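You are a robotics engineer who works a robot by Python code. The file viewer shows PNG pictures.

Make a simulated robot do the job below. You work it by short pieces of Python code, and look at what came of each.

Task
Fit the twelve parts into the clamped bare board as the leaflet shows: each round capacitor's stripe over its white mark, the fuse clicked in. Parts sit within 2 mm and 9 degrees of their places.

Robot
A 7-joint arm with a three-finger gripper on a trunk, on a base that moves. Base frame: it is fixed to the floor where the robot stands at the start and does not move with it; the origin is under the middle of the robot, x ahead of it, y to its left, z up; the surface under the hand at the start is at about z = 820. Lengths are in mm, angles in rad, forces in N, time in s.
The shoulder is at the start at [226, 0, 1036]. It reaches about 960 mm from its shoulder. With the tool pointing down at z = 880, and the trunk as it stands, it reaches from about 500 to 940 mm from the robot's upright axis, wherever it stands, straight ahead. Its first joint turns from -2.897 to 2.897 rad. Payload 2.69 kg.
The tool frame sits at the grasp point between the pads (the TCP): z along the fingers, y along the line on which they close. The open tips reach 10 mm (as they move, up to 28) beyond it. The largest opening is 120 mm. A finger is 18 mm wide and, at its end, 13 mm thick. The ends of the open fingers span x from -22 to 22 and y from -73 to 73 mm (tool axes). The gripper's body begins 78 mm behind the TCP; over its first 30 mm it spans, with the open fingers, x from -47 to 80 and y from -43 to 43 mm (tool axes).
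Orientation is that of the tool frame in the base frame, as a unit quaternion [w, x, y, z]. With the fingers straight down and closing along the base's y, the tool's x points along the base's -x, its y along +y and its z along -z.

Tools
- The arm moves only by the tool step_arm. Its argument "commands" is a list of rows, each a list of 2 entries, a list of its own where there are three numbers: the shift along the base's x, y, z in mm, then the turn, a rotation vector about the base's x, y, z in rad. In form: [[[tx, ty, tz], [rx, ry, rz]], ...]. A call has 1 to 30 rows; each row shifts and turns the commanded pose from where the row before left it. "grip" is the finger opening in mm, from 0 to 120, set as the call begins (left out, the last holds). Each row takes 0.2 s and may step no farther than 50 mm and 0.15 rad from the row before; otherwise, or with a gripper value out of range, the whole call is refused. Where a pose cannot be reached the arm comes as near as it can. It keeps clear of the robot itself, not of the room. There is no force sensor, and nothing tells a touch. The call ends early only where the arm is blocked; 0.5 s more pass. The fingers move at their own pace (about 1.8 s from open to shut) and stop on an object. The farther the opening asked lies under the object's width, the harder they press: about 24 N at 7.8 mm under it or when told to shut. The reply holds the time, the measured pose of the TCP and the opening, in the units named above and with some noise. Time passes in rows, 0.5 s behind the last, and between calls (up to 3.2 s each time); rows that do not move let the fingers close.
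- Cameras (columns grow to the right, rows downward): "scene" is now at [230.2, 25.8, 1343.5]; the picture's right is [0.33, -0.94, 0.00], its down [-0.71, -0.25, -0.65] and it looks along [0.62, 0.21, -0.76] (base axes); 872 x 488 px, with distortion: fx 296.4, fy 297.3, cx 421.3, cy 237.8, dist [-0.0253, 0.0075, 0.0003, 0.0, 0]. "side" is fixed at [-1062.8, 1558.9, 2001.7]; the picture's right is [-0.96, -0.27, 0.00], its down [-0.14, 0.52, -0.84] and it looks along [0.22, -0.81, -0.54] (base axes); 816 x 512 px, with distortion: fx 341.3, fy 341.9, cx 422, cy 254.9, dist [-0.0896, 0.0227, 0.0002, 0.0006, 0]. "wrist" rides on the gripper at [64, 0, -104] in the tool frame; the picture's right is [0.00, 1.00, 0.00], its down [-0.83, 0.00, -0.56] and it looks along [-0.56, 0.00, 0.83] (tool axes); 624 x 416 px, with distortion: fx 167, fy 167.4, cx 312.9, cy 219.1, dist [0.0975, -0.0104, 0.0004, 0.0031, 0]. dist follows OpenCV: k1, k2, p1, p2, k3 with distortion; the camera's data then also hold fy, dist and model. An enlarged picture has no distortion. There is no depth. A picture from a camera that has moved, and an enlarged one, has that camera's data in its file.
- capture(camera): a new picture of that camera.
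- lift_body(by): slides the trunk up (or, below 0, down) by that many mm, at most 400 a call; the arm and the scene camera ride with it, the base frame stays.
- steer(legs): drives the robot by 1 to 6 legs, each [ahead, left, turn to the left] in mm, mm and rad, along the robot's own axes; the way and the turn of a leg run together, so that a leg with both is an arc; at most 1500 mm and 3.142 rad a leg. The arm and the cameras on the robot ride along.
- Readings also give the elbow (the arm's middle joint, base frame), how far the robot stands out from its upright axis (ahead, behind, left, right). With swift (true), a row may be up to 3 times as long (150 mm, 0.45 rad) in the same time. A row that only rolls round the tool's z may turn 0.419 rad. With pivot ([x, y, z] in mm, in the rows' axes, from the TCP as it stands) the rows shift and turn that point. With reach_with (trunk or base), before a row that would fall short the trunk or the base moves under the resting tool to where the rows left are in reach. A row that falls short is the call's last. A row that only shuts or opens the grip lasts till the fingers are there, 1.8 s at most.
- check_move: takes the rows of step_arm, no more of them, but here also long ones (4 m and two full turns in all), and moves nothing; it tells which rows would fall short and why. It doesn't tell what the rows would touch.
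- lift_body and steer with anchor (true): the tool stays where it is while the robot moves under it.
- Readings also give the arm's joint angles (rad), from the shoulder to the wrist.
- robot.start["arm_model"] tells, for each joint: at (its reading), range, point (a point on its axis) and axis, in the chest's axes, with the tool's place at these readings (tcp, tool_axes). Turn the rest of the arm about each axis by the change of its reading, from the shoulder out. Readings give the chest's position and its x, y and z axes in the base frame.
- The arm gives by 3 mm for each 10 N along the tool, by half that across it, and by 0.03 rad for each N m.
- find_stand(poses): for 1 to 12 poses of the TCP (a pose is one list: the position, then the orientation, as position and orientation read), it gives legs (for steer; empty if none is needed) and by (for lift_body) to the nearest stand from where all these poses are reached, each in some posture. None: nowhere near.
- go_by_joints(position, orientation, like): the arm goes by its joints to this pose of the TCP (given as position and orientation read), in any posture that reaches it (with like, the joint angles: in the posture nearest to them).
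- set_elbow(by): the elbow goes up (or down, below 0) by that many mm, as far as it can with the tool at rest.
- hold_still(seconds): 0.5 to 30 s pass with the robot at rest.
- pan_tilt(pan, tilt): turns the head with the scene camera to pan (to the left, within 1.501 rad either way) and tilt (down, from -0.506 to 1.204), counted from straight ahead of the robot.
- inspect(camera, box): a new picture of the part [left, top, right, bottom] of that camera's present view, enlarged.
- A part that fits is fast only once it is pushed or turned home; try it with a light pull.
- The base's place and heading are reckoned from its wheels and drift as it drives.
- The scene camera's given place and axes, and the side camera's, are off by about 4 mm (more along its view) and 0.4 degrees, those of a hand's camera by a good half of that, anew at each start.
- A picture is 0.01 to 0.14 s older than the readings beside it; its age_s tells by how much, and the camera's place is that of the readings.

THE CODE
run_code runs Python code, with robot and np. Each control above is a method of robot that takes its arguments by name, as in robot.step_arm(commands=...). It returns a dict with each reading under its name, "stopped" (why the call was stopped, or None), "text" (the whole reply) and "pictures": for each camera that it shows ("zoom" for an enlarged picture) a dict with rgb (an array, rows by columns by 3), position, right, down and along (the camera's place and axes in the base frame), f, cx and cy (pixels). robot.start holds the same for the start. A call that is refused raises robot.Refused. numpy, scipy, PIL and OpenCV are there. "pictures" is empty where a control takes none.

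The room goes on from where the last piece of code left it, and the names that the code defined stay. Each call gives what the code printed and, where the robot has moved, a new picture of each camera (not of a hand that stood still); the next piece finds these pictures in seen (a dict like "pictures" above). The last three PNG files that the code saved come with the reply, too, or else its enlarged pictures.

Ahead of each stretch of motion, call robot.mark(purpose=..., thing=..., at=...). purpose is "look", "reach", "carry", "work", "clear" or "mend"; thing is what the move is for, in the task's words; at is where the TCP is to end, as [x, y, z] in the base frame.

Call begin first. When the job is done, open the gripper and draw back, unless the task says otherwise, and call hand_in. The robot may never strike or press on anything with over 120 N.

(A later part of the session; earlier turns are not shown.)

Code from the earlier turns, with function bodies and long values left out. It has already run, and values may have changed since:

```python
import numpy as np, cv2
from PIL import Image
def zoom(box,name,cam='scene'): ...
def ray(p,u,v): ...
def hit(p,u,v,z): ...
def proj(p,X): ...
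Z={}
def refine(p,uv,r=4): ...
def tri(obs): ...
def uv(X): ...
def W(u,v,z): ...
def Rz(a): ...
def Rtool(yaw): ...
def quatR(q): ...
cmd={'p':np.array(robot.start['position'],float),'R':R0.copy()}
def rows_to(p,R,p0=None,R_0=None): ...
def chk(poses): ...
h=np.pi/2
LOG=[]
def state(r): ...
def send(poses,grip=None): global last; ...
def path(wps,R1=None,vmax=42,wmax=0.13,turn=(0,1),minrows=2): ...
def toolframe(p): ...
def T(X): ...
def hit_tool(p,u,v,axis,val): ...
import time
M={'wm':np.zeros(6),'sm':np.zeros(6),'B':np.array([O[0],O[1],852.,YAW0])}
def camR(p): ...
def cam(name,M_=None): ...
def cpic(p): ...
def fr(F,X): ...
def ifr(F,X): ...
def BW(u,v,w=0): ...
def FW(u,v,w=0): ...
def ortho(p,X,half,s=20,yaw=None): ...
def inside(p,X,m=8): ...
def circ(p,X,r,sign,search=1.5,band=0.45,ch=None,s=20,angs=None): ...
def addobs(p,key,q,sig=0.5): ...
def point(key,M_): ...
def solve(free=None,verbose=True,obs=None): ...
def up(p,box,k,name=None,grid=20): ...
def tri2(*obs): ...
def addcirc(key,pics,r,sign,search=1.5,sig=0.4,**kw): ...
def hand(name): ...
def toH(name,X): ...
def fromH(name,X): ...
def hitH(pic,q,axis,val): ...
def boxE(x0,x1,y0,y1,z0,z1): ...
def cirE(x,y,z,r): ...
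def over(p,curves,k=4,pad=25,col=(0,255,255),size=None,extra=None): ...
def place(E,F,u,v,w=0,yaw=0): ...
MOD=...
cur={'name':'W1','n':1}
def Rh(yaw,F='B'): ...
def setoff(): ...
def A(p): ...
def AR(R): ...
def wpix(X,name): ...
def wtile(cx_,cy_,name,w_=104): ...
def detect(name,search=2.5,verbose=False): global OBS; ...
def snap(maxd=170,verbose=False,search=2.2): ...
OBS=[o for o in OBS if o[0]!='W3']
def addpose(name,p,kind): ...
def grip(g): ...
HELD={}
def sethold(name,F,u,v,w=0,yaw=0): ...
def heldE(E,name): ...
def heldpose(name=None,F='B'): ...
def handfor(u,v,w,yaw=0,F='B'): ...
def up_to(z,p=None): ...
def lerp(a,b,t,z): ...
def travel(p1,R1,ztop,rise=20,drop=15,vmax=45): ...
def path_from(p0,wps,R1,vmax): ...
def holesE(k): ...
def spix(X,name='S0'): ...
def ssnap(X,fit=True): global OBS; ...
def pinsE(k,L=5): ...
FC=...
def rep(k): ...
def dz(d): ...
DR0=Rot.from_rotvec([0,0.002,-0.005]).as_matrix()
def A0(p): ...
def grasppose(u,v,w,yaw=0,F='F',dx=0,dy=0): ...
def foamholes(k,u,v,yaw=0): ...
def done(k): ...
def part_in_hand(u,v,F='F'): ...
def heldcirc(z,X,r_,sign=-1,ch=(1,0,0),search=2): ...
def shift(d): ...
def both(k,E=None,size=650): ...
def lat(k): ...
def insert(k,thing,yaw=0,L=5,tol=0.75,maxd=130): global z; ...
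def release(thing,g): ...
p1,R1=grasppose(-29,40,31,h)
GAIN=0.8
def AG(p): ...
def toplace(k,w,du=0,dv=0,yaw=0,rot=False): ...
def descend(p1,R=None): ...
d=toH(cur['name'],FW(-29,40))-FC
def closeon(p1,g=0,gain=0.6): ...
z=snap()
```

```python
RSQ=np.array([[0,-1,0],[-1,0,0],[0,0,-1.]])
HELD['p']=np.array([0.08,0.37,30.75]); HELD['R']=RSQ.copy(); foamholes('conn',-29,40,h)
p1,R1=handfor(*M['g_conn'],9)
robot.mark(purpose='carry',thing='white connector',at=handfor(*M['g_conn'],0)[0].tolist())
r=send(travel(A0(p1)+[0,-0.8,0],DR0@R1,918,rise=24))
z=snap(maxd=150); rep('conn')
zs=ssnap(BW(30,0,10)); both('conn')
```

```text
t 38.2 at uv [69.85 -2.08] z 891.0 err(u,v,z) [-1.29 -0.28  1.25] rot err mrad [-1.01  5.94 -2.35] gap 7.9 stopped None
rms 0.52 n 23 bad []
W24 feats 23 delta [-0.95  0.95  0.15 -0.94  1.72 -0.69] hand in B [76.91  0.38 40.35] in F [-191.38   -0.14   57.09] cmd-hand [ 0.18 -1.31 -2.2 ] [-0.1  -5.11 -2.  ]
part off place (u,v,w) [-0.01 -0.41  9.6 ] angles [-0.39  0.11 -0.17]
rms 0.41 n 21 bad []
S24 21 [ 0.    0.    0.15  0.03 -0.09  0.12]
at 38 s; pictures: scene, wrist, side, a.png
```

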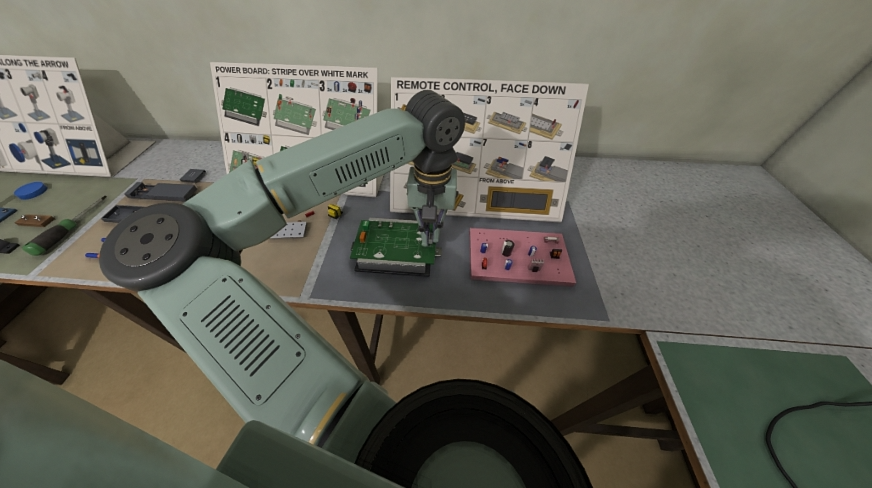

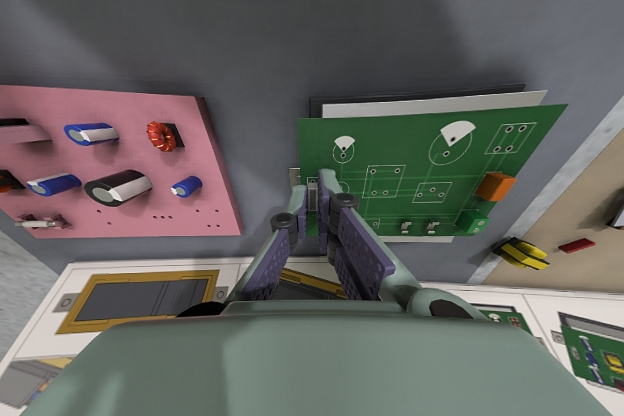

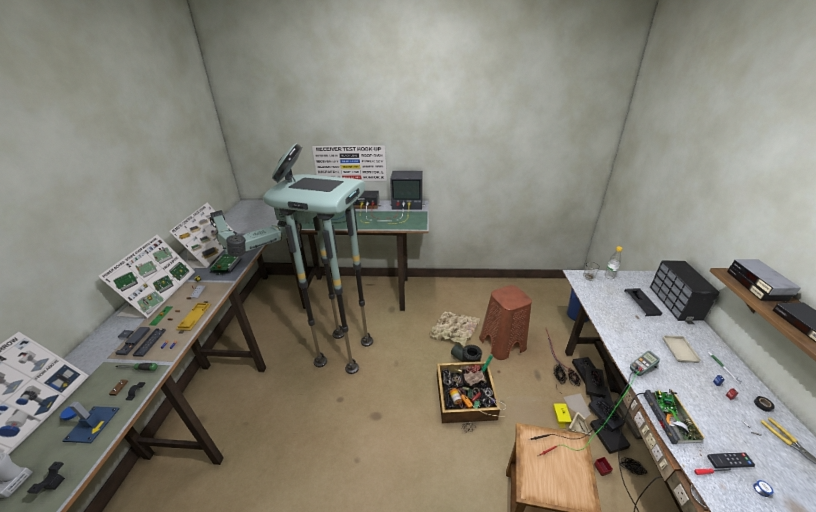

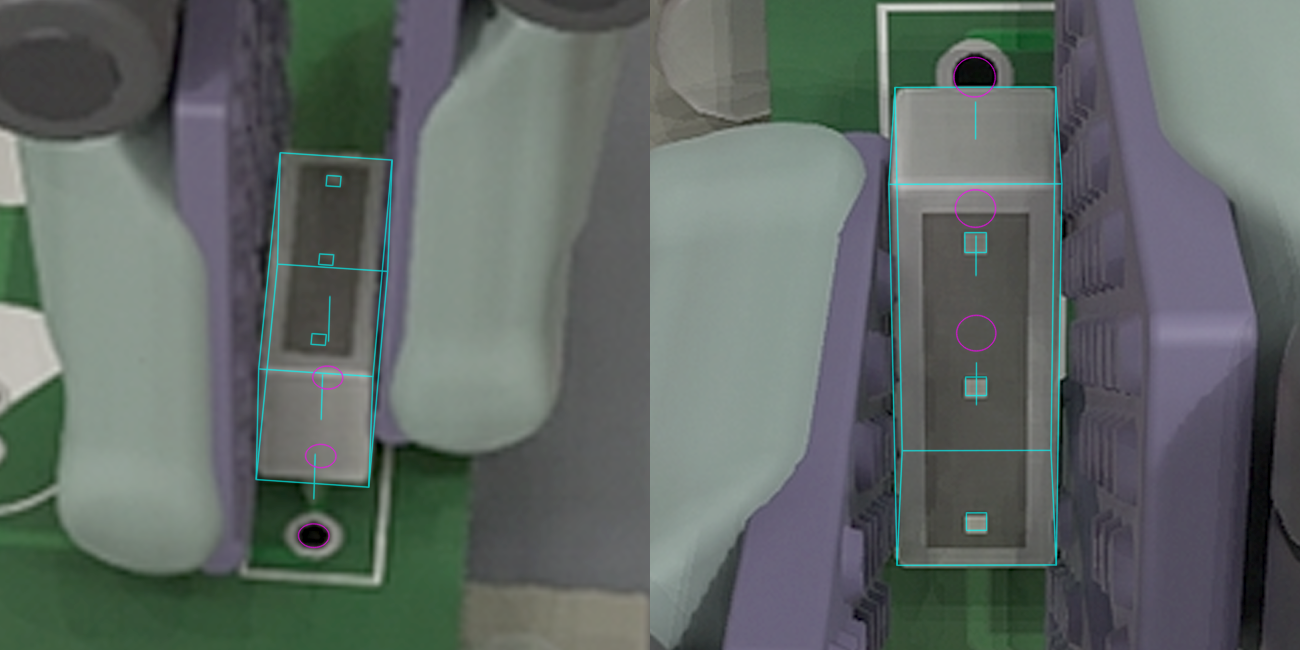

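```python
Z['clip24']=wtile(*wpix(BW(-28,39,4),cur['name']),cur['name']); Z['clipS24']=zs; Z['tr24']=wtile(522,252,cur['name'])
Image.fromarray(np.hstack([Z['clip24']['rgb'],Z['tr24']['rgb']])).save('b.png')
insert('conn','white connector',maxd=150)
zs=ssnap(BW(30,0,10)); both('conn')
```

```text
t 39.4 at uv [69.98 -1.18] z 881.1 err(u,v,z) [-1.17  0.29  2.95] rot err mrad [ 2.23 -3.73 -0.37] gap 7.9 stopped None
rms 0.43 n 22 bad []
W25 feats 22 delta [-1.48  0.83  0.4  -1.77  1.63 -0.02] hand in B [77.2  1.2 29.9] in F [-191.09    0.68   46.64] cmd-hand [-0.36 -1.16 -3.35] [-3.43  3.95 -4.88]
part off place (u,v,w) [ 0.24  0.7  -0.85] angles [ 0.16  0.16 -0.01]
rms 0.42 n 20 bad []
S25 20 [ 0.07 -0.03  0.09  0.06 -0.04  0.13]
at 39 s; pictures: scene, wrist, side, b.png, a.png
```

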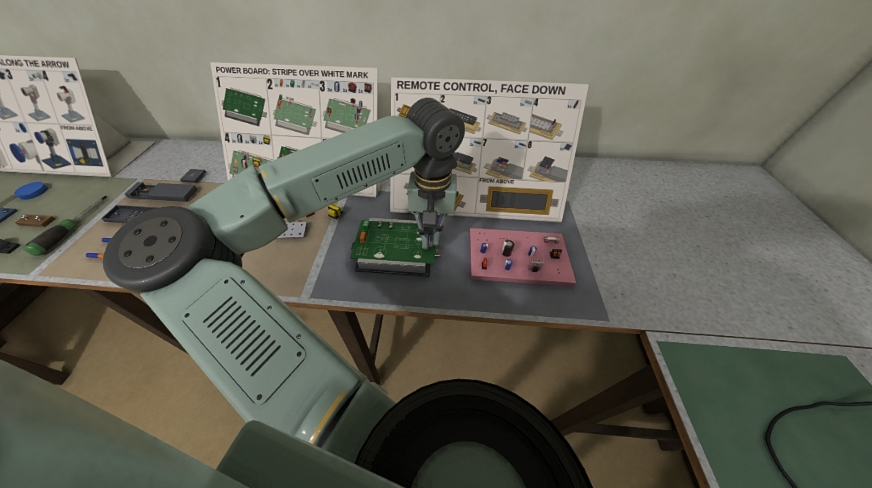

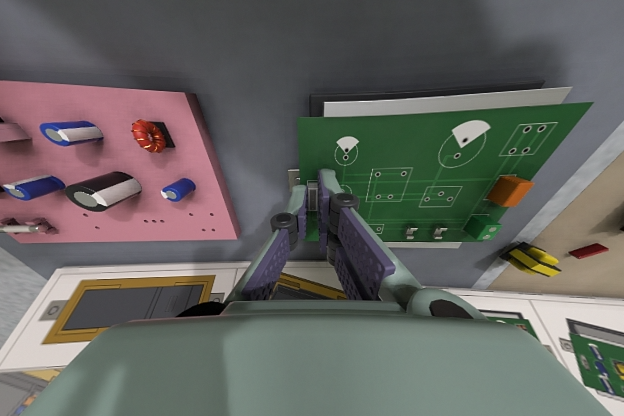

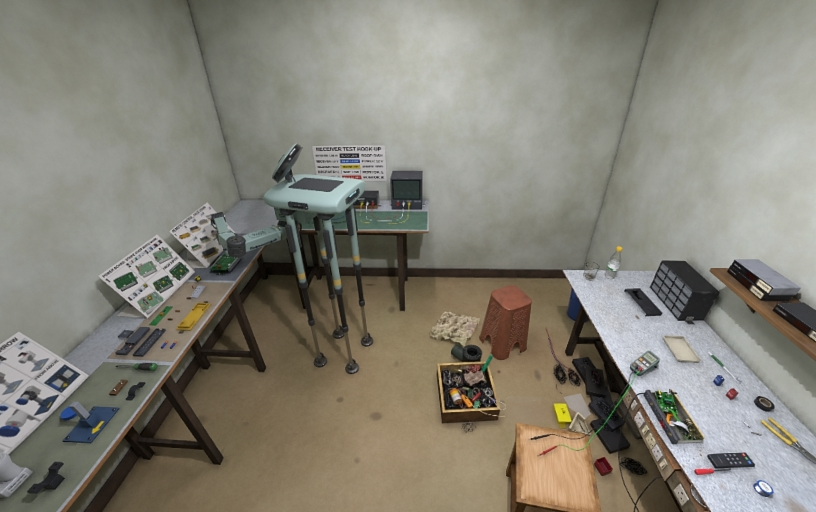

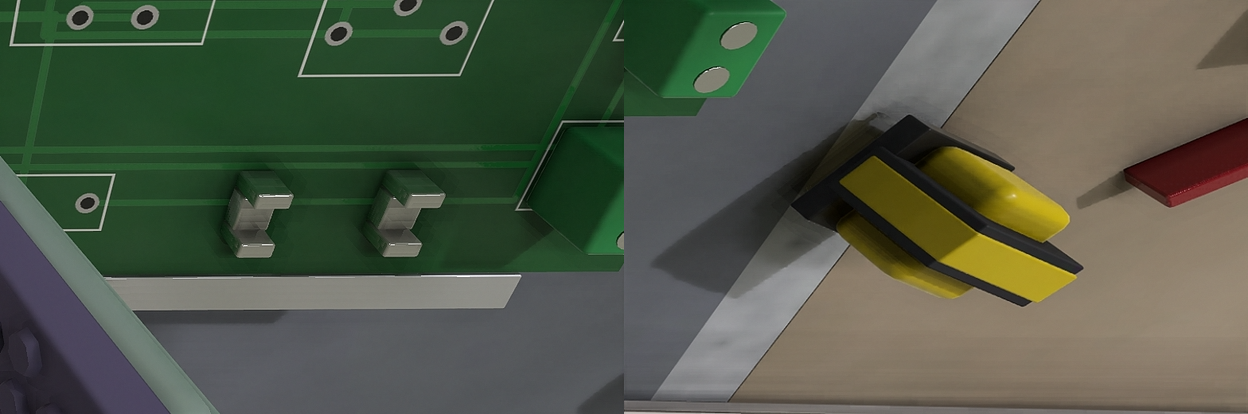

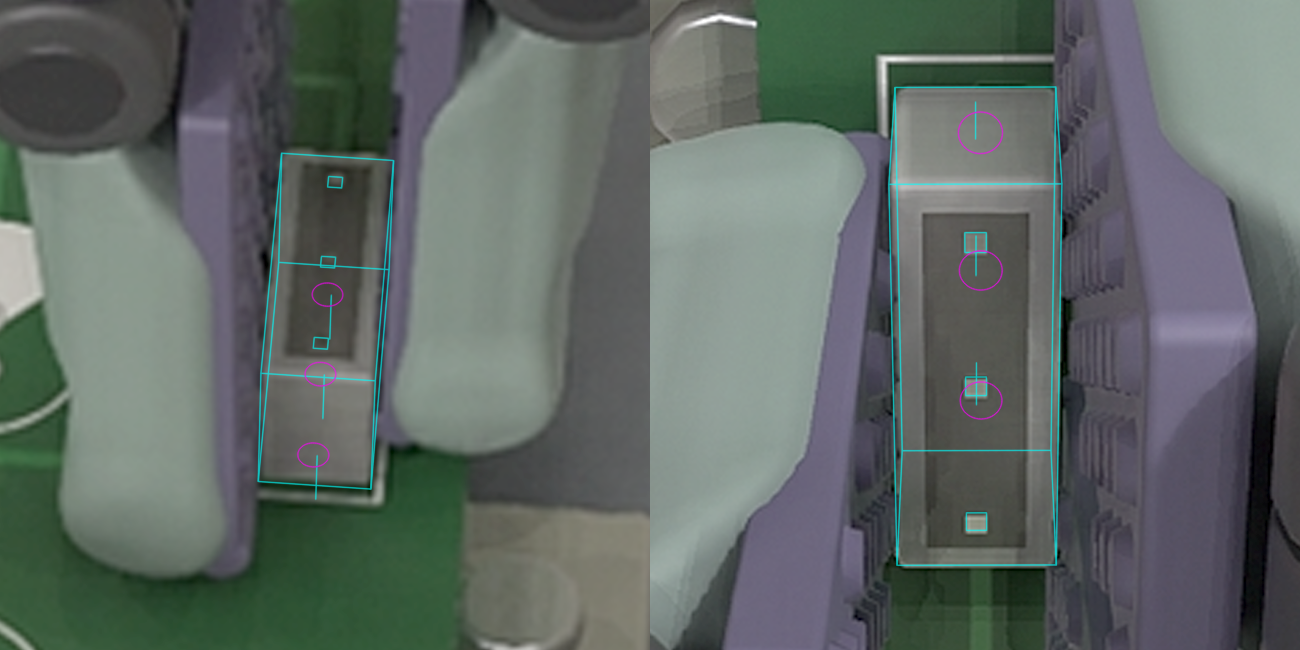

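```python
done('conn')
keep=['S0','S1','S6','S24','W0','W1','W2','W6','W15','W17','W21','W22','W24','W25']
t0=time.time()
solve([k for k in M if not k.startswith('d_') or k[2:] in keep],obs=[o for o in OBS if o[0] in keep]); setoff(); print(time.time()-t0)
print({k:M[k] for k in ('sm','B','F','big','ca','cb','cc','t0')}); rep('conn')
a=up(Z['clip17'],(180,160,440,290),5); b=up(Z['clip24'],(205,150,465,280),5)
Image.fromarray(np.vstack([a,b])).save('a.png')
a=up(Z['w1_f'],(0,90,200,200),6); b=up(Z['s1_g'],(440,100,590,175),8)
Image.fromarray(np.vstack([a,b])).save('b.png')
```

```text
rms 0.33 n 242 bad []
4.382666826248169
{'sm': array([-1.26,  2.23, -1.76,  0.25, -9.44, -3.13]), 'B': array([599.75, 221.82, 851.06,  -1.32]), 'F': array([668.04, -37.79, 834.45,  -1.32]), 'big': array([-27.  ,   0.  ,  30.07]), 'ca': array([-77.01,  -0.01,  21.16]), 'cb': array([26. , -0. , 21.1]), 'cc': array([-29.  , -40.02,  21.18]), 't0': array([ 76.  , -35.99,  15.35])}
part off place (u,v,w) [ 0.27  0.69 -0.74] angles [ 0.14  0.12 -0.  ]
at 39 s; pictures: a.png, b.png
```

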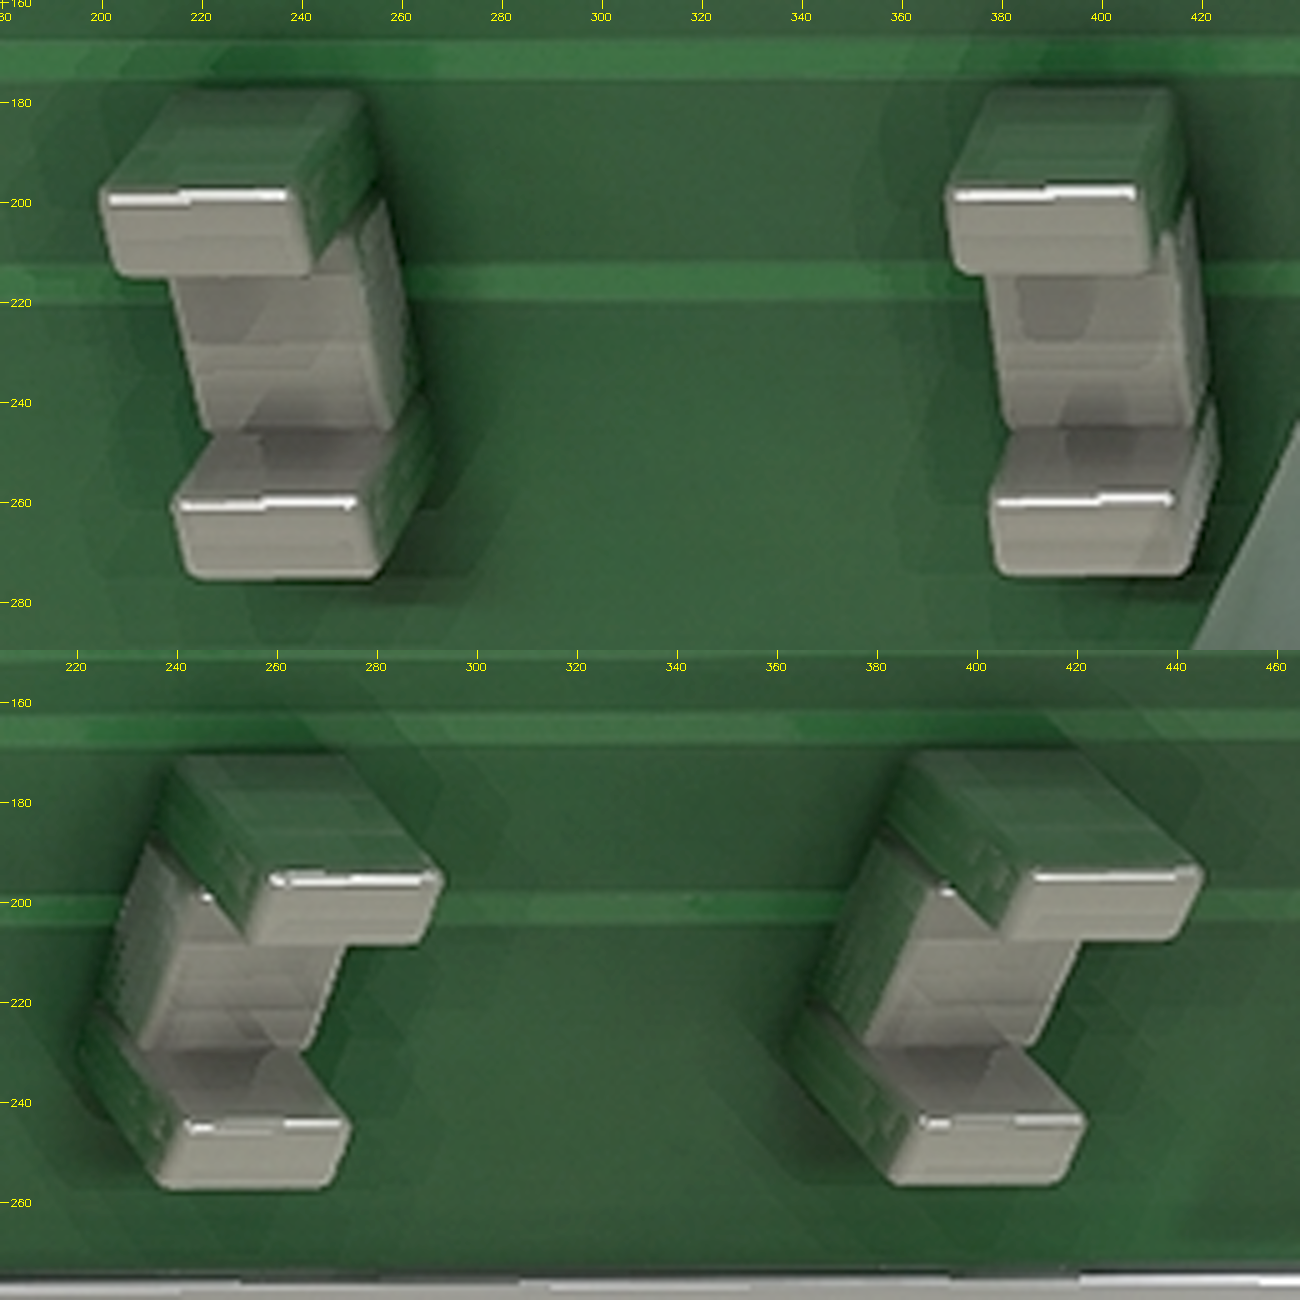

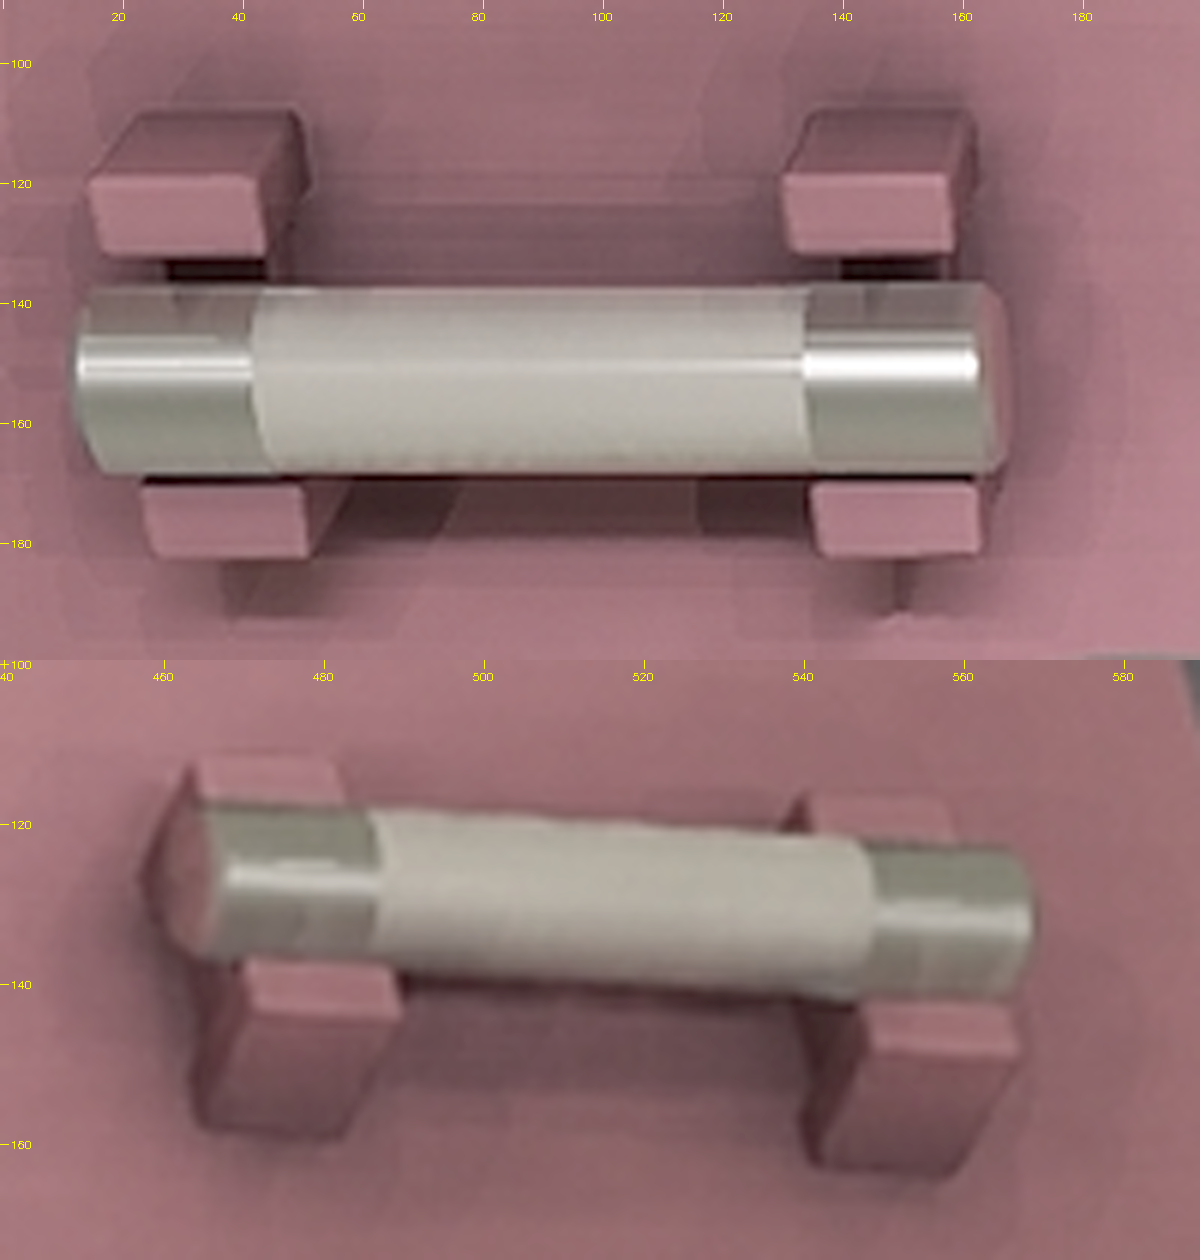

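```python
for n in ('W17',): solve(['d_'+n],obs=[o for o in OBS if o[0]==n])
def triB(*obs):
    X,e=tri([(cpic(Z[k]),q) for k,q in obs]); return ifr(M['B'],X),np.round(e,2)
for a,b in [((199.5,197),(258,194)),((239,197),(293.5,194)),((203,214.5),(254,208)),((242.5,214.5),(289,208)),((214,259.5),(241,244)),((252,259.5),(275,244)),((217,275),(236.5,257)),((255.5,275),(270,257)),((368.5,196.5),(411,193)),((408,196.5),(445.5,193)),((379,274.5),(383.5,256.5)),((417,274.5),(417,256.5)),((221,245),(232,229)),((257.5,245),(265,229))]:
    print(triB(('clip17',a),('clip24',b)))
print()
for a,b in [((15,119),(566.5,148.5)),((42.5,118.5),(548,148)),((130,118.5),(489.5,144)),((157.5,118),(471,143.5)),((26,182),(557,117)),((162.5,181.5),(464,111))]:
    print(tri2(('w1_f',a),('s1_g',b)))
def cylx(x0,x1,y,z,r,xs=()):
    t=np.linspace(0,2*np.pi,37); return [np.stack([x+0*t,y+r*np.cos(t),z+r*np.sin(t)],1) for x in (x0,x1)+tuple(xs)]
MOD['fuse']=cylx(-16,16,0,0,3.2,(-10,10))
E=place(MOD['fuse'],M['F'],76,42,7.2)
Image.fromarray(np.hstack([over(Z[k],E if k!='fu21' else [E[0],E[2]],size=450,pad=15) for k in ('w1_f','s1_g','fu21')])).save('a.png')
```

```text
rms 0.24 n 18 bad []
(array([-13.12,  33.  ,   7.03]), array([0.01, 0.01]))
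(array([-18.95,  33.02,   7.05]), array([0., 0.]))
(array([-13.13,  35.69,   7.26]), array([0.04, 0.04]))
(array([-18.97,  35.76,   7.2 ]), array([0.03, 0.03]))
(array([-13.13,  43.26,   7.16]), array([0.07, 0.07]))
(array([-18.93,  43.31,   7.13]), array([0.06, 0.06]))
(array([-13.06,  45.93,   7.28]), array([0.04, 0.04]))
(array([-18.92,  46.08,   7.09]), array([0.02, 0.02]))
(array([-38.12,  32.91,   7.19]), array([0.04, 0.04]))
(array([-43.91,  33.02,   7.05]), array([0.02, 0.02]))
(array([-38.11,  45.89,   7.41]), array([0.03, 0.03]))
(array([-43.94,  45.99,   7.29]), array([0.01, 0.01]))
(array([-13.11,  42.81,   3.37]), array([0.01, 0.01]))
(array([-18.81,  42.83,   3.38]), array([0.01, 0.01]))

(array([90.38, 34.78,  8.46]), array([0.06, 0.06]))
(array([84.78, 34.8 ,  8.11]), array([0.06, 0.06]))
(array([66.63, 34.86,  8.18]), array([0.1, 0.1]))
(array([60.98, 34.89,  7.83]), array([0.1, 0.1]))
(array([90.46, 48.6 ,  7.88]), array([0.01, 0.01]))
(array([61.09, 48.52,  8.08]), array([0.03, 0.03]))
at 39 s; pictures: a.png
```

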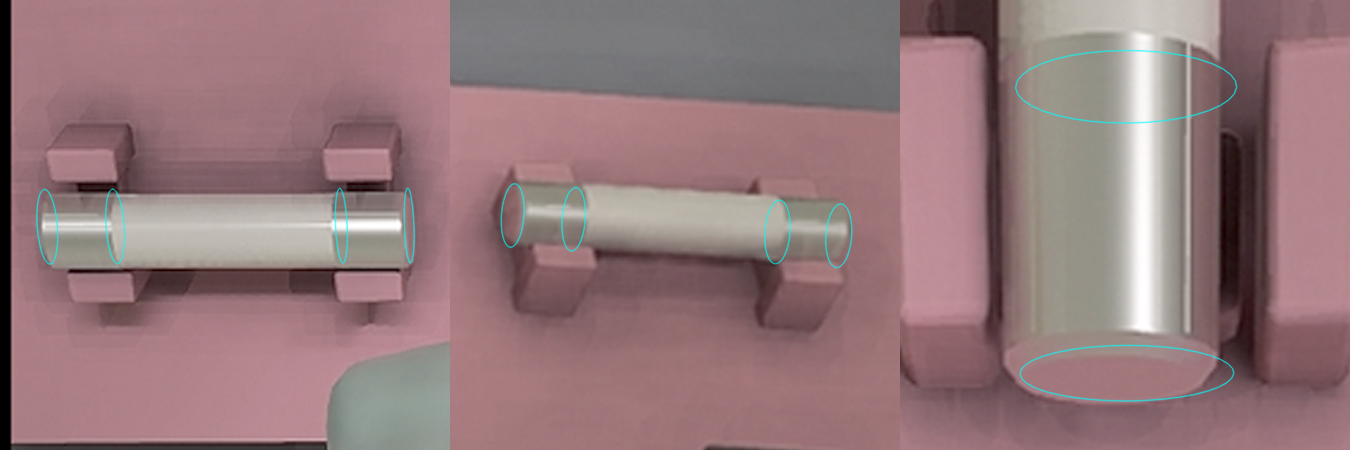

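```python
print('rail',triB(('clip17',(590,305)),('clip24',(520,276))),triB(('clip17',(590,345)),('clip24',(505,307))))
MOD['fuse']=cylx(-15.9,15.9,0,0,3.175,(-9.6,9.6))
CRADLE=[e for x in(-12,12) for y in(-5.5,5.5) for e in boxE(x-3,x+3,y-1.5,y+1.5,8,8)[:1]]
CLIPS=[e for x in(-12.5,12.5) for y in(-5,5) for e in boxE(x-3,x+3,y-1.5,y+1.5,7.2,7.2)[:1]]
release('white connector',42)
p1,R1=grasppose(76,42.4,7.2-1.8+27.7,0,dx=6.5)
robot.mark(purpose='reach',thing='fuse',at=p1.tolist())
r=send(travel(A0(p1)+[0,0,12],DR0@R1,918,rise=18,drop=12))
z=snap(maxd=200,verbose=True)
part_in_hand(76,42.4)
zs=ssnap(FW(50,30,10))
E=place(MOD['fuse'],M['F'],76,42.4,7.2)
Image.fromarray(np.hstack([over(zs,E,size=650,pad=50),over(z,E,size=650,pad=60,extra=place(CRADLE,M['F'],76,42))])).save('a.png')
up(z,(100,100,520,414),3,'b.png')
```

```text
rail (array([-70.53,  55.93,   0.24]), array([0.17, 0.17])) (array([-70.52,  63.23,   0.71]), array([0.07, 0.07]))
t 40.1 at uv [70.66 -0.53] z 878.6 err(u,v,z) [-0.48  0.94 -0.55] rot err mrad [ 2.23 -3.73 -2.35] gap 41.6 stopped None
t 43.0 at uv [335.4   47.19] z 874.1 err(u,v,z) [-2.72 -0.44 -3.85] rot err mrad [ 2.23 -3.74  0.59] gap 42.7 stopped None
('f', 'ft', (-5, 10)) [1.77 0.01 1.   4.8 ] [ 0. -0.] True
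('f', 'ft', (5, 10)) [1.77 0.01 1.   4.9 ] [ 0.   -0.01] True
('f', 'ft', (-10, -10)) [1.77 0.01 1.   4.33] [-0.04  0.01] True
('f', 'ft', (10, -10)) [1.77 0.01 1.   5.21] [-0.  0.] True
('f3', 'big') [5.96 0.04 0.93 5.33] [-0.03  0.08] True
('f3', 'ca') [3.53 0.03 0.83 4.57] [0.02 0.05] True
('f3', 'cc') [3.51 0.03 0.92 5.53] [ 0.02 -0.02] True
('f3', 'cb') [3.51 0.03 0.88 5.39] [-0.01  0.03] True
('f', 's_film', (0.0, 7.5)) [1.84 0.16 0.56 0.15] [ 0.07 -0.1 ] False
('f', 's_film', (0.0, -7.5)) [1.77 0.01 1.   4.45] [ 0.01 -0.04] True
('f', 's_term', (0.0, 4.0)) [1.78 0.01 1.   5.29] [ 0.01 -0.01] True
('f', 's_term', (0.0, -4.0)) [1.78 0.01 1.   5.14] [-0.   -0.01] True
('f', 's_conn', (-7.5, 0.0)) [1.77 0.01 1.   4.44] [-0.02 -0.03] True
('f', 's_conn', (0.0, 0.0)) [1.77 0.01 1.   5.14] [-0.02 -0.03] True
('f', 's_conn', (7.5, -0.0)) [1.77 0.01 1.   5.4 ] [-0.01 -0.03] True
rms 0.78 n 14 bad []
W26 feats 14 delta [-0.31  0.59 -0.3  -0.29  1.92  1.74] hand in B [344.57  49.67  24.22] in F [76.11 49.23 40.83] cmd-hand [ 0.12 -0.91  2.67] [-3.35  2.71 -5.14]
slot in hand axes, from finger centre [ 6.53 -0.46 40.82]
rms 0.31 n 15 bad []
S26 15 [ 0.02  0.01 -0.03 -0.06 -0.01  0.27]
at 43 s; pictures: scene, wrist, side, a.png, b.png
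```

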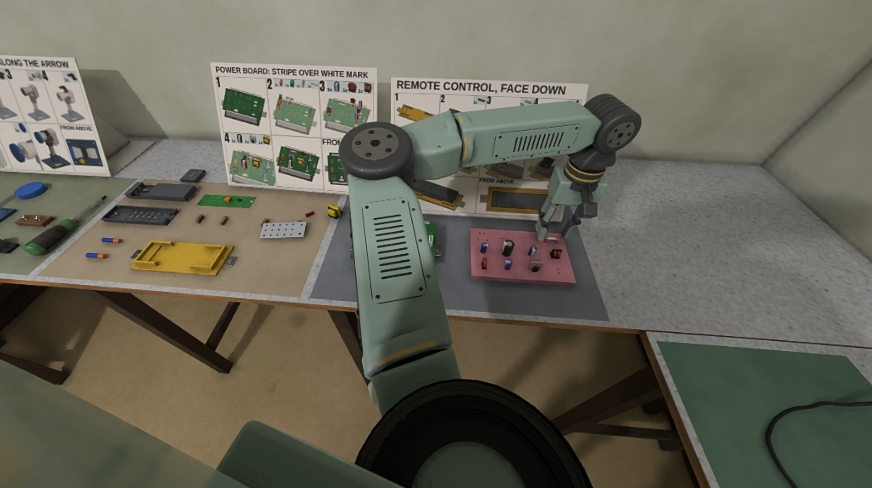

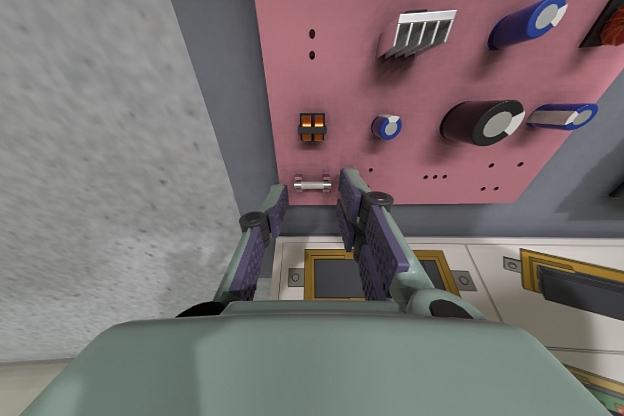

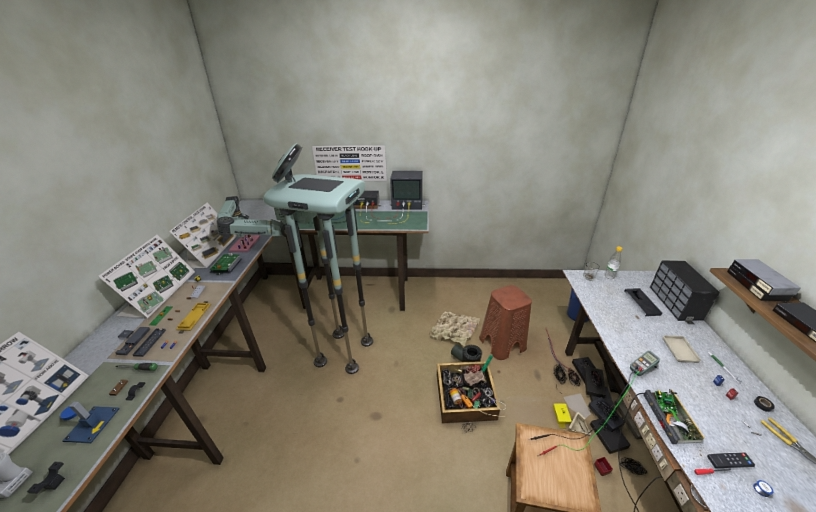

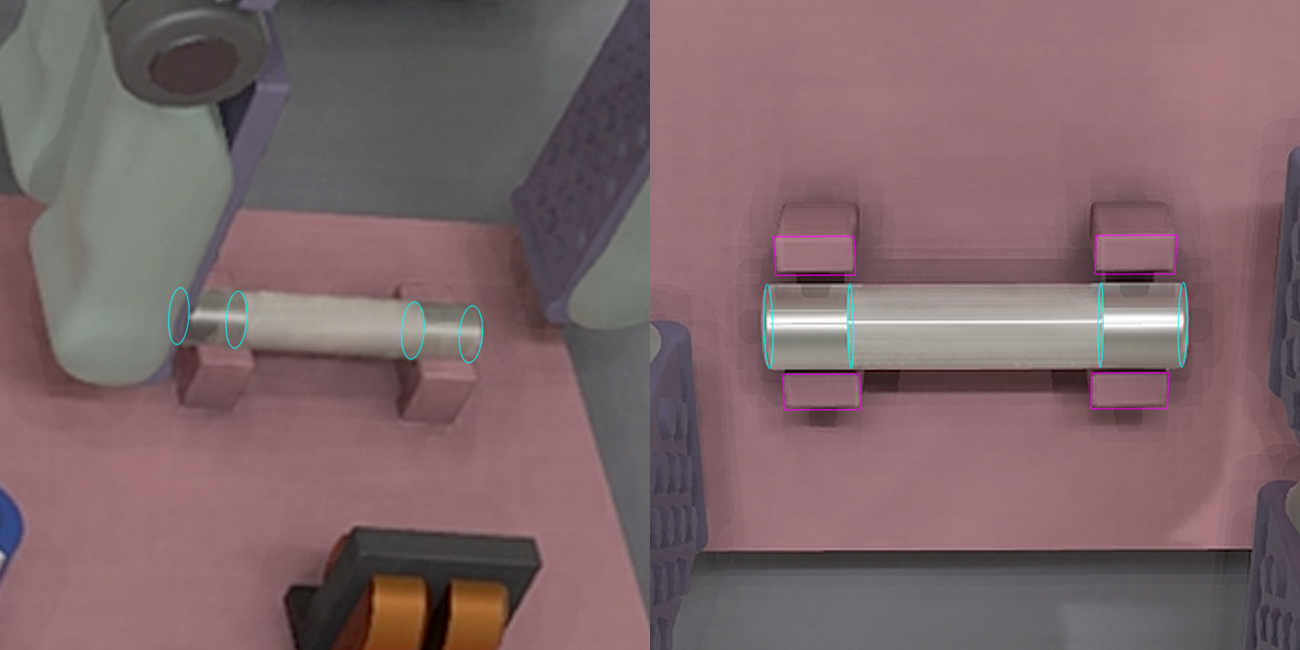

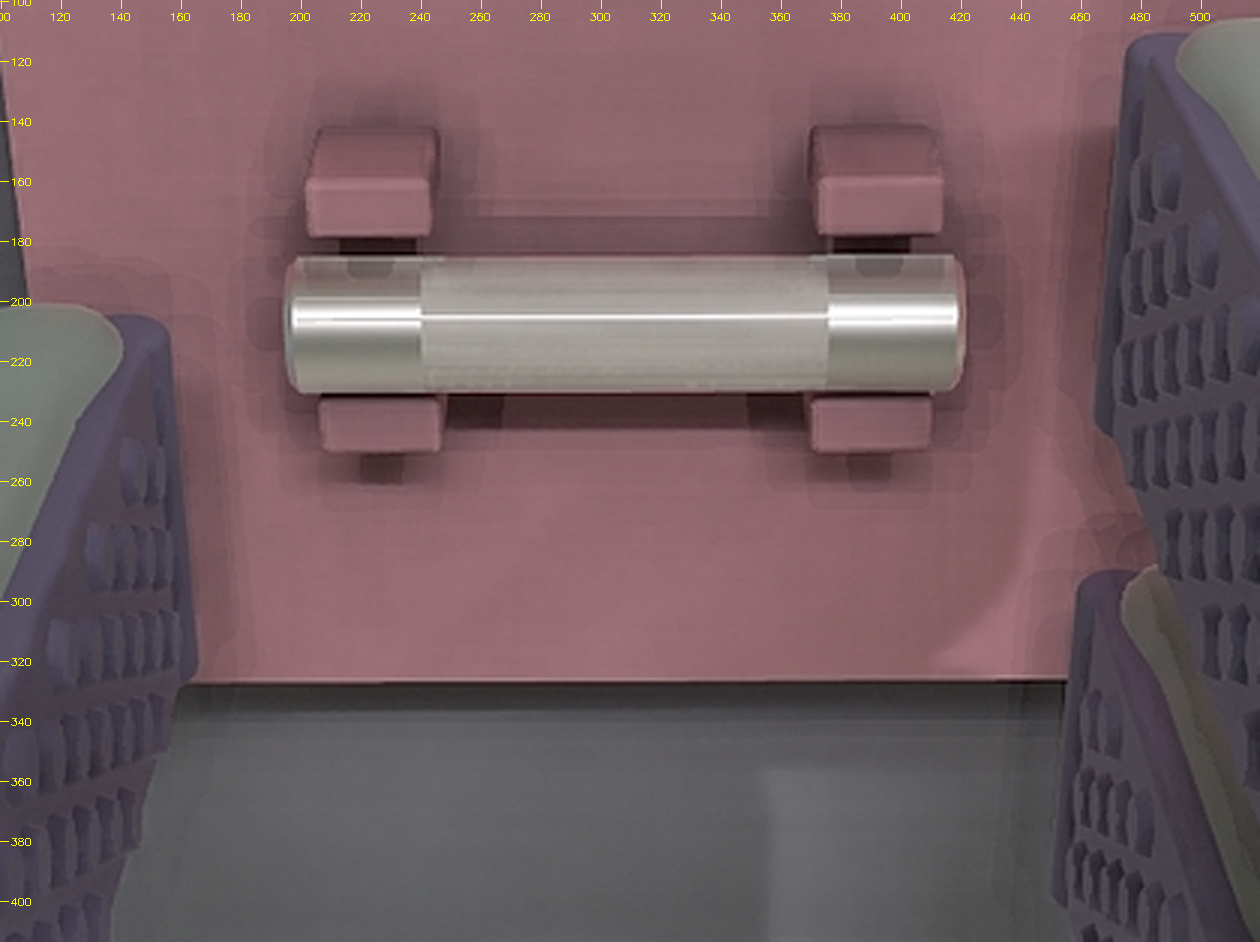

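```python
print(r['text'])
print([ (round(l[1]['t'],1),l[1]['chest']) for l in LOG[-8:]])
print(z['f'],z['cx'],z['cy'],Z['w1_f']['f'],Z['w1_f']['cx'],Z['w1_f']['cy'])
ref=[hitH(Z['w1_f'],q,2,27) for q in [(232,203),(236,323),(383,110),(378,241),(375,288)]]
for q,X in zip([(155,206),(165,327),(476,112),(466,245),(460,290)],ref): print(X,hitH(z,q,0,X[0]))
```

```text
t: 43.0
position: [733.9, -97.4, 874.1]
orientation: [0.001, -0.125, 0.992, 0.001]
finger_gap: 42.7
joint angles: [-0.677, 1.742, 1.527, 1.719, 1.396, 1.592, 1.843]
elbow: [528.1, 195.0, 1098.6]
joints allow a turn about the tool's z of: [1.047, -4.887]
trunk travel left (down, up): [-613.0, 0.0]
robot x, y, heading: [-2.1, 0.5, 0.004]
stands out: [784.0, 306.0, 306.0, 306.0]
chest position: [126.9, -0.7, 1035.6]
chest axes: [[1.0, 0.0, -0.0001], [0.0, 1.0, 0.0], [0.0001, 0.0, 1.0]]
head pan, tilt: [0.335, 0.859]
[(29.4, [126.0, 0.2, 1038.2]), (32.8, [126.9, -0.6, 1035.6]), (33.8, [126.9, -0.7, 1035.6]), (34.8, [126.9, -0.7, 1035.6]), (38.2, [127.0, -0.7, 1035.5]), (39.4, [126.6, -0.7, 1035.7]), (40.1, [126.9, -0.7, 1035.5]), (43.0, [126.9, -0.7, 1035.6])]
1011.0 312.1 412.5 1004.7 306.2 408.3
[ 9.8  -9.65 27.  ] [  9.8  -20.97  27.05]
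[-9.06 -9.88 27.  ] [ -9.06 -21.16  26.96]
[22.63 10.68 27.  ] [22.63 21.97 27.04]
[ 4.06 10.72 27.  ] [ 4.06 22.14 26.64]
[-3.33 10.56 27.  ] [-3.33 21.97 27.39]
at 43 s; pictures: none, as the robot has not moved
```

```python
p1,R1=grasppose(76,42.35,7.2-2.0+27.4,0,dx=6.5)
r=descend(p1)
z=snap(maxd=200); part_in_hand(76,42.35)
```

```text
t 43.9 at uv [337.32  47.  ] z 868.8 err(u,v,z) [-1.07 -0.62 -0.91] rot err mrad [ 2.23 -3.74  0.59] gap 42.7 stopped None
rms 0.64 n 14 bad []
W27 feats 14 delta [-0.39  0.46  0.08 -1.75  0.03  0.21] hand in B [344.36  49.65  18.22] in F [75.9  49.22 34.83] cmd-hand [ 0.24 -1.37  0.44] [-3.05  2.74 -4.86]
slot in hand axes, from finger centre [ 6.55 -0.64 34.82]
at 44 s; pictures: scene, wrist, side, 251_zoom.png, 252_zoom.png, 253_zoom.png
```

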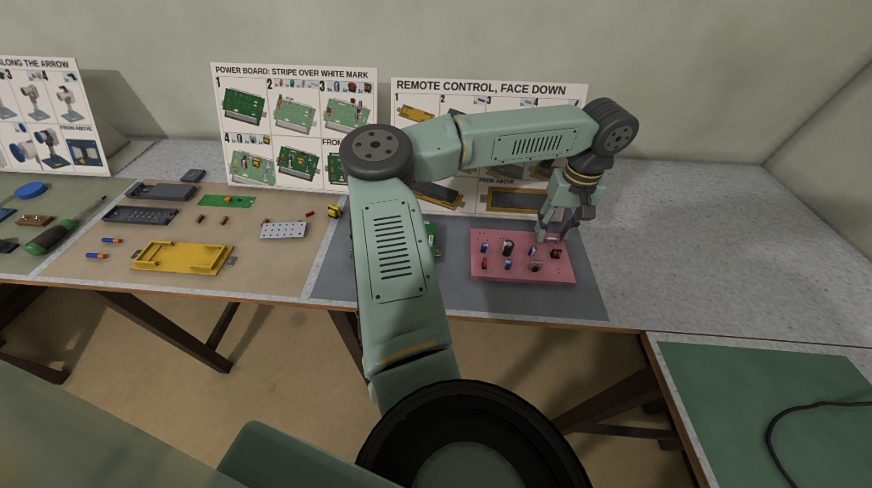

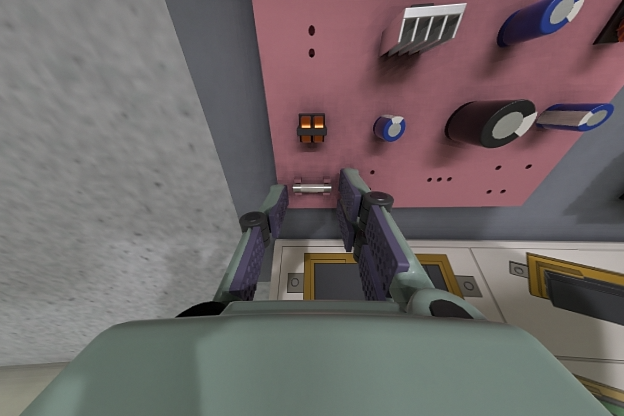

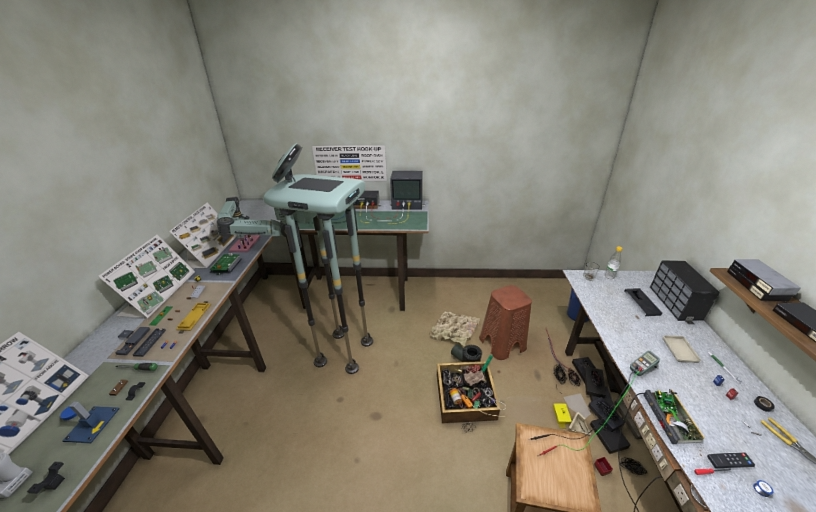

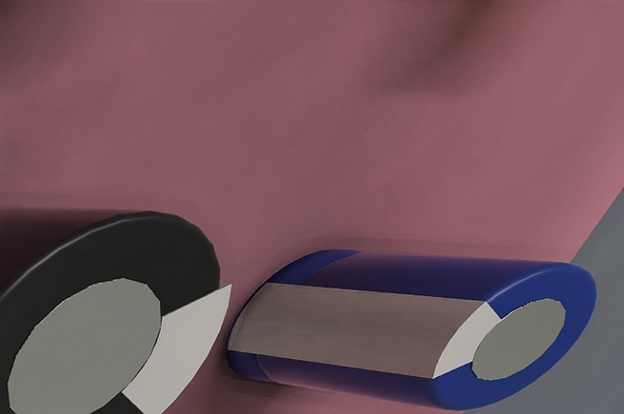

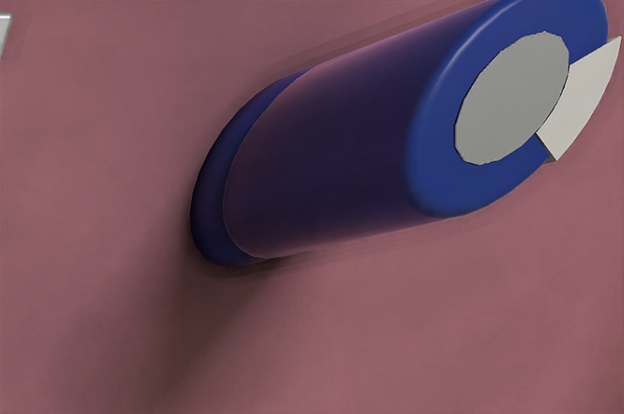

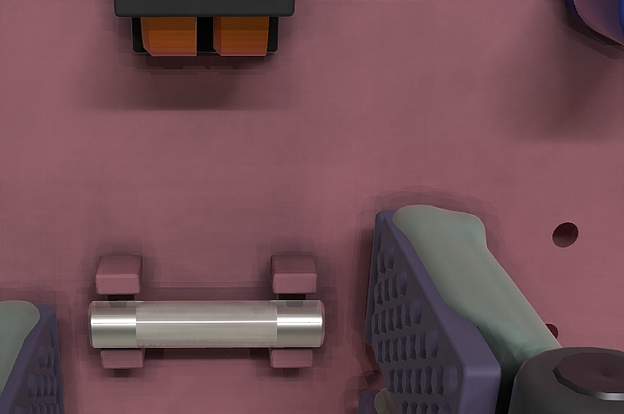

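```python
q=A(p1); q[2]=p1[2]-1.0
r=send([(q,cmd['R']),(q,cmd['R'])])
z=snap(maxd=200); part_in_hand(76,42.35)
Image.fromarray(over(z,E,size=650,pad=60,extra=place(CRADLE,M['F'],76,42))).save('a.png')
```

```text
t 44.4 at uv [337.66  47.12] z 865.1 err(u,v,z) [-1.28 -0.5  -0.95] rot err mrad [ 2.23 -3.74  0.59] gap 42.7 stopped None
rms 0.62 n 13 bad []
W28 feats 13 delta [ 0.64  0.68 -0.12 -0.66 -0.6   1.15] hand in B [345.46  49.75  14.15] in F [77.   49.32 30.77] cmd-hand [ 0.01 -0.87  0.83] [-2.69  3.39 -4.7 ]
slot in hand axes, from finger centre [ 6.66  0.48 30.75]
at 44 s; pictures: scene, wrist, side, a.png
```

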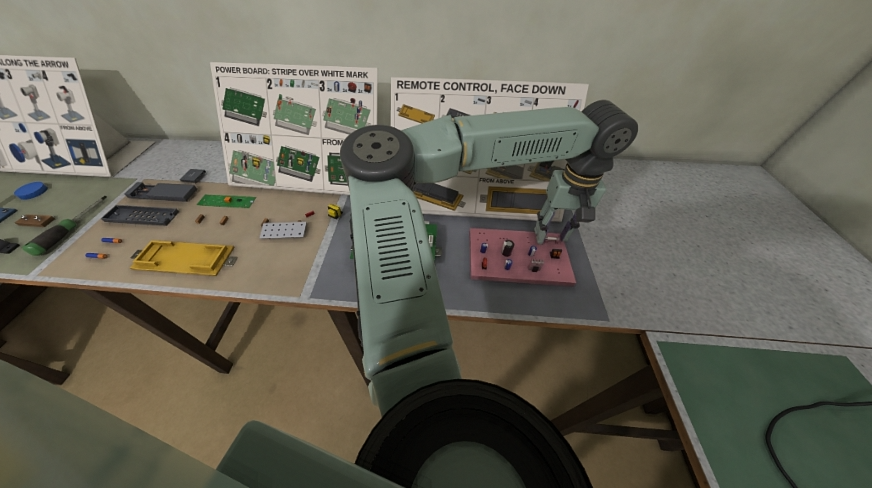

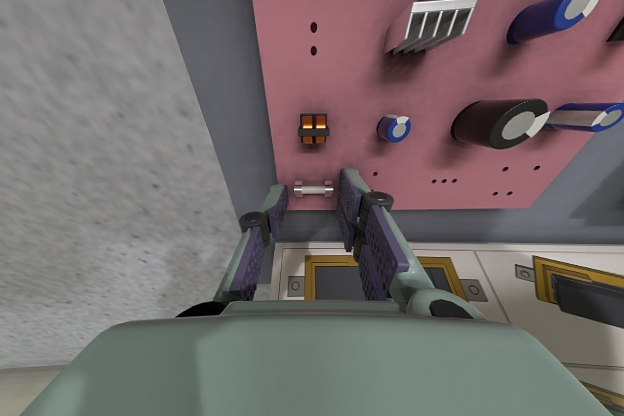

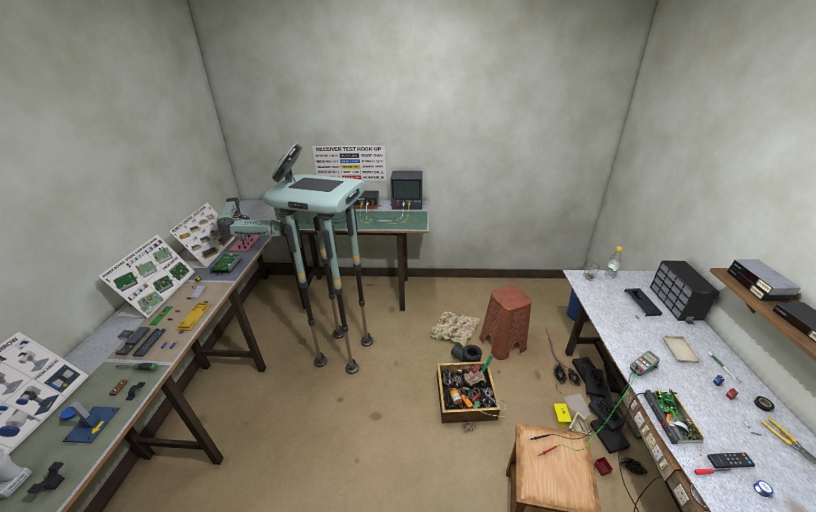

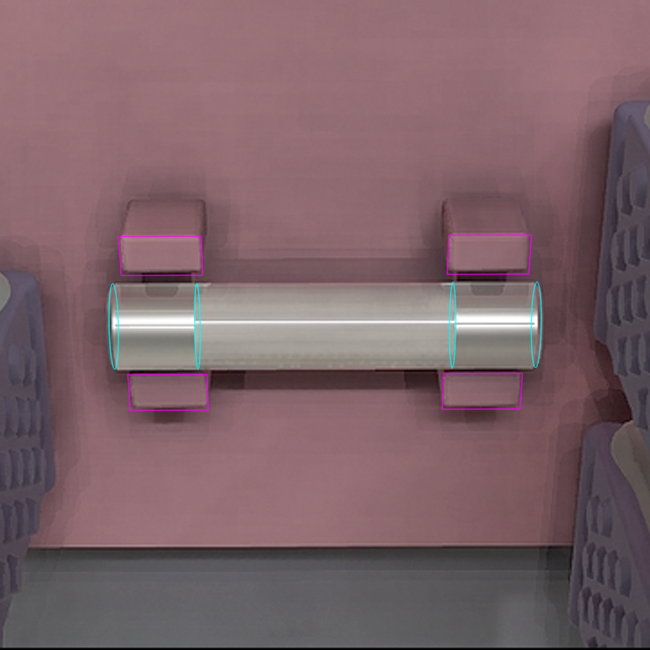

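```python
q=cmd['p']+[0,0,1.0]
r=send([(q,cmd['R']),(q,cmd['R'])],grip=0)
z=snap(maxd=200); part_in_hand(76,42.35)
sethold(cur['name'],M['F'],76,42.35,7.2)
Image.fromarray(over(z,heldE(MOD['fuse'],cur['name']),size=900,pad=70,extra=place(CRADLE,M['F'],76,42))).save('a.png')
zs=ssnap(FW(50,30,10)); Image.fromarray(over(zs,heldE(MOD['fuse'],cur['name']),size=800,pad=70)).save('b.png')
```

```text
t 45.2 at uv [337.97  46.32] z 866.1 err(u,v,z) [-0.97 -1.3  -0.95] rot err mrad [ 2.23 -3.74 -1.39] gap 31.9 stopped None
rms 0.71 n 14 bad []
W29 feats 14 delta [ 0.02  1.56  0.02 -0.73 -0.   -0.7 ] hand in B [345.44  49.63  15.43] in F [76.98 49.19 32.05] cmd-hand [ 0.13 -0.85  0.55] [-2.57  3.63 -4.58]
slot in hand axes, from finger centre [ 6.55  0.46 32.03]
held [ 6.9   0.92 24.83] [179.87   0.12 -90.02]
rms 0.33 n 15 bad []
S29 15 [ 0.01 -0.02 -0.01 -0.06 -0.01  0.26]
at 45 s; pictures: scene, wrist, side, a.png, b.png
```

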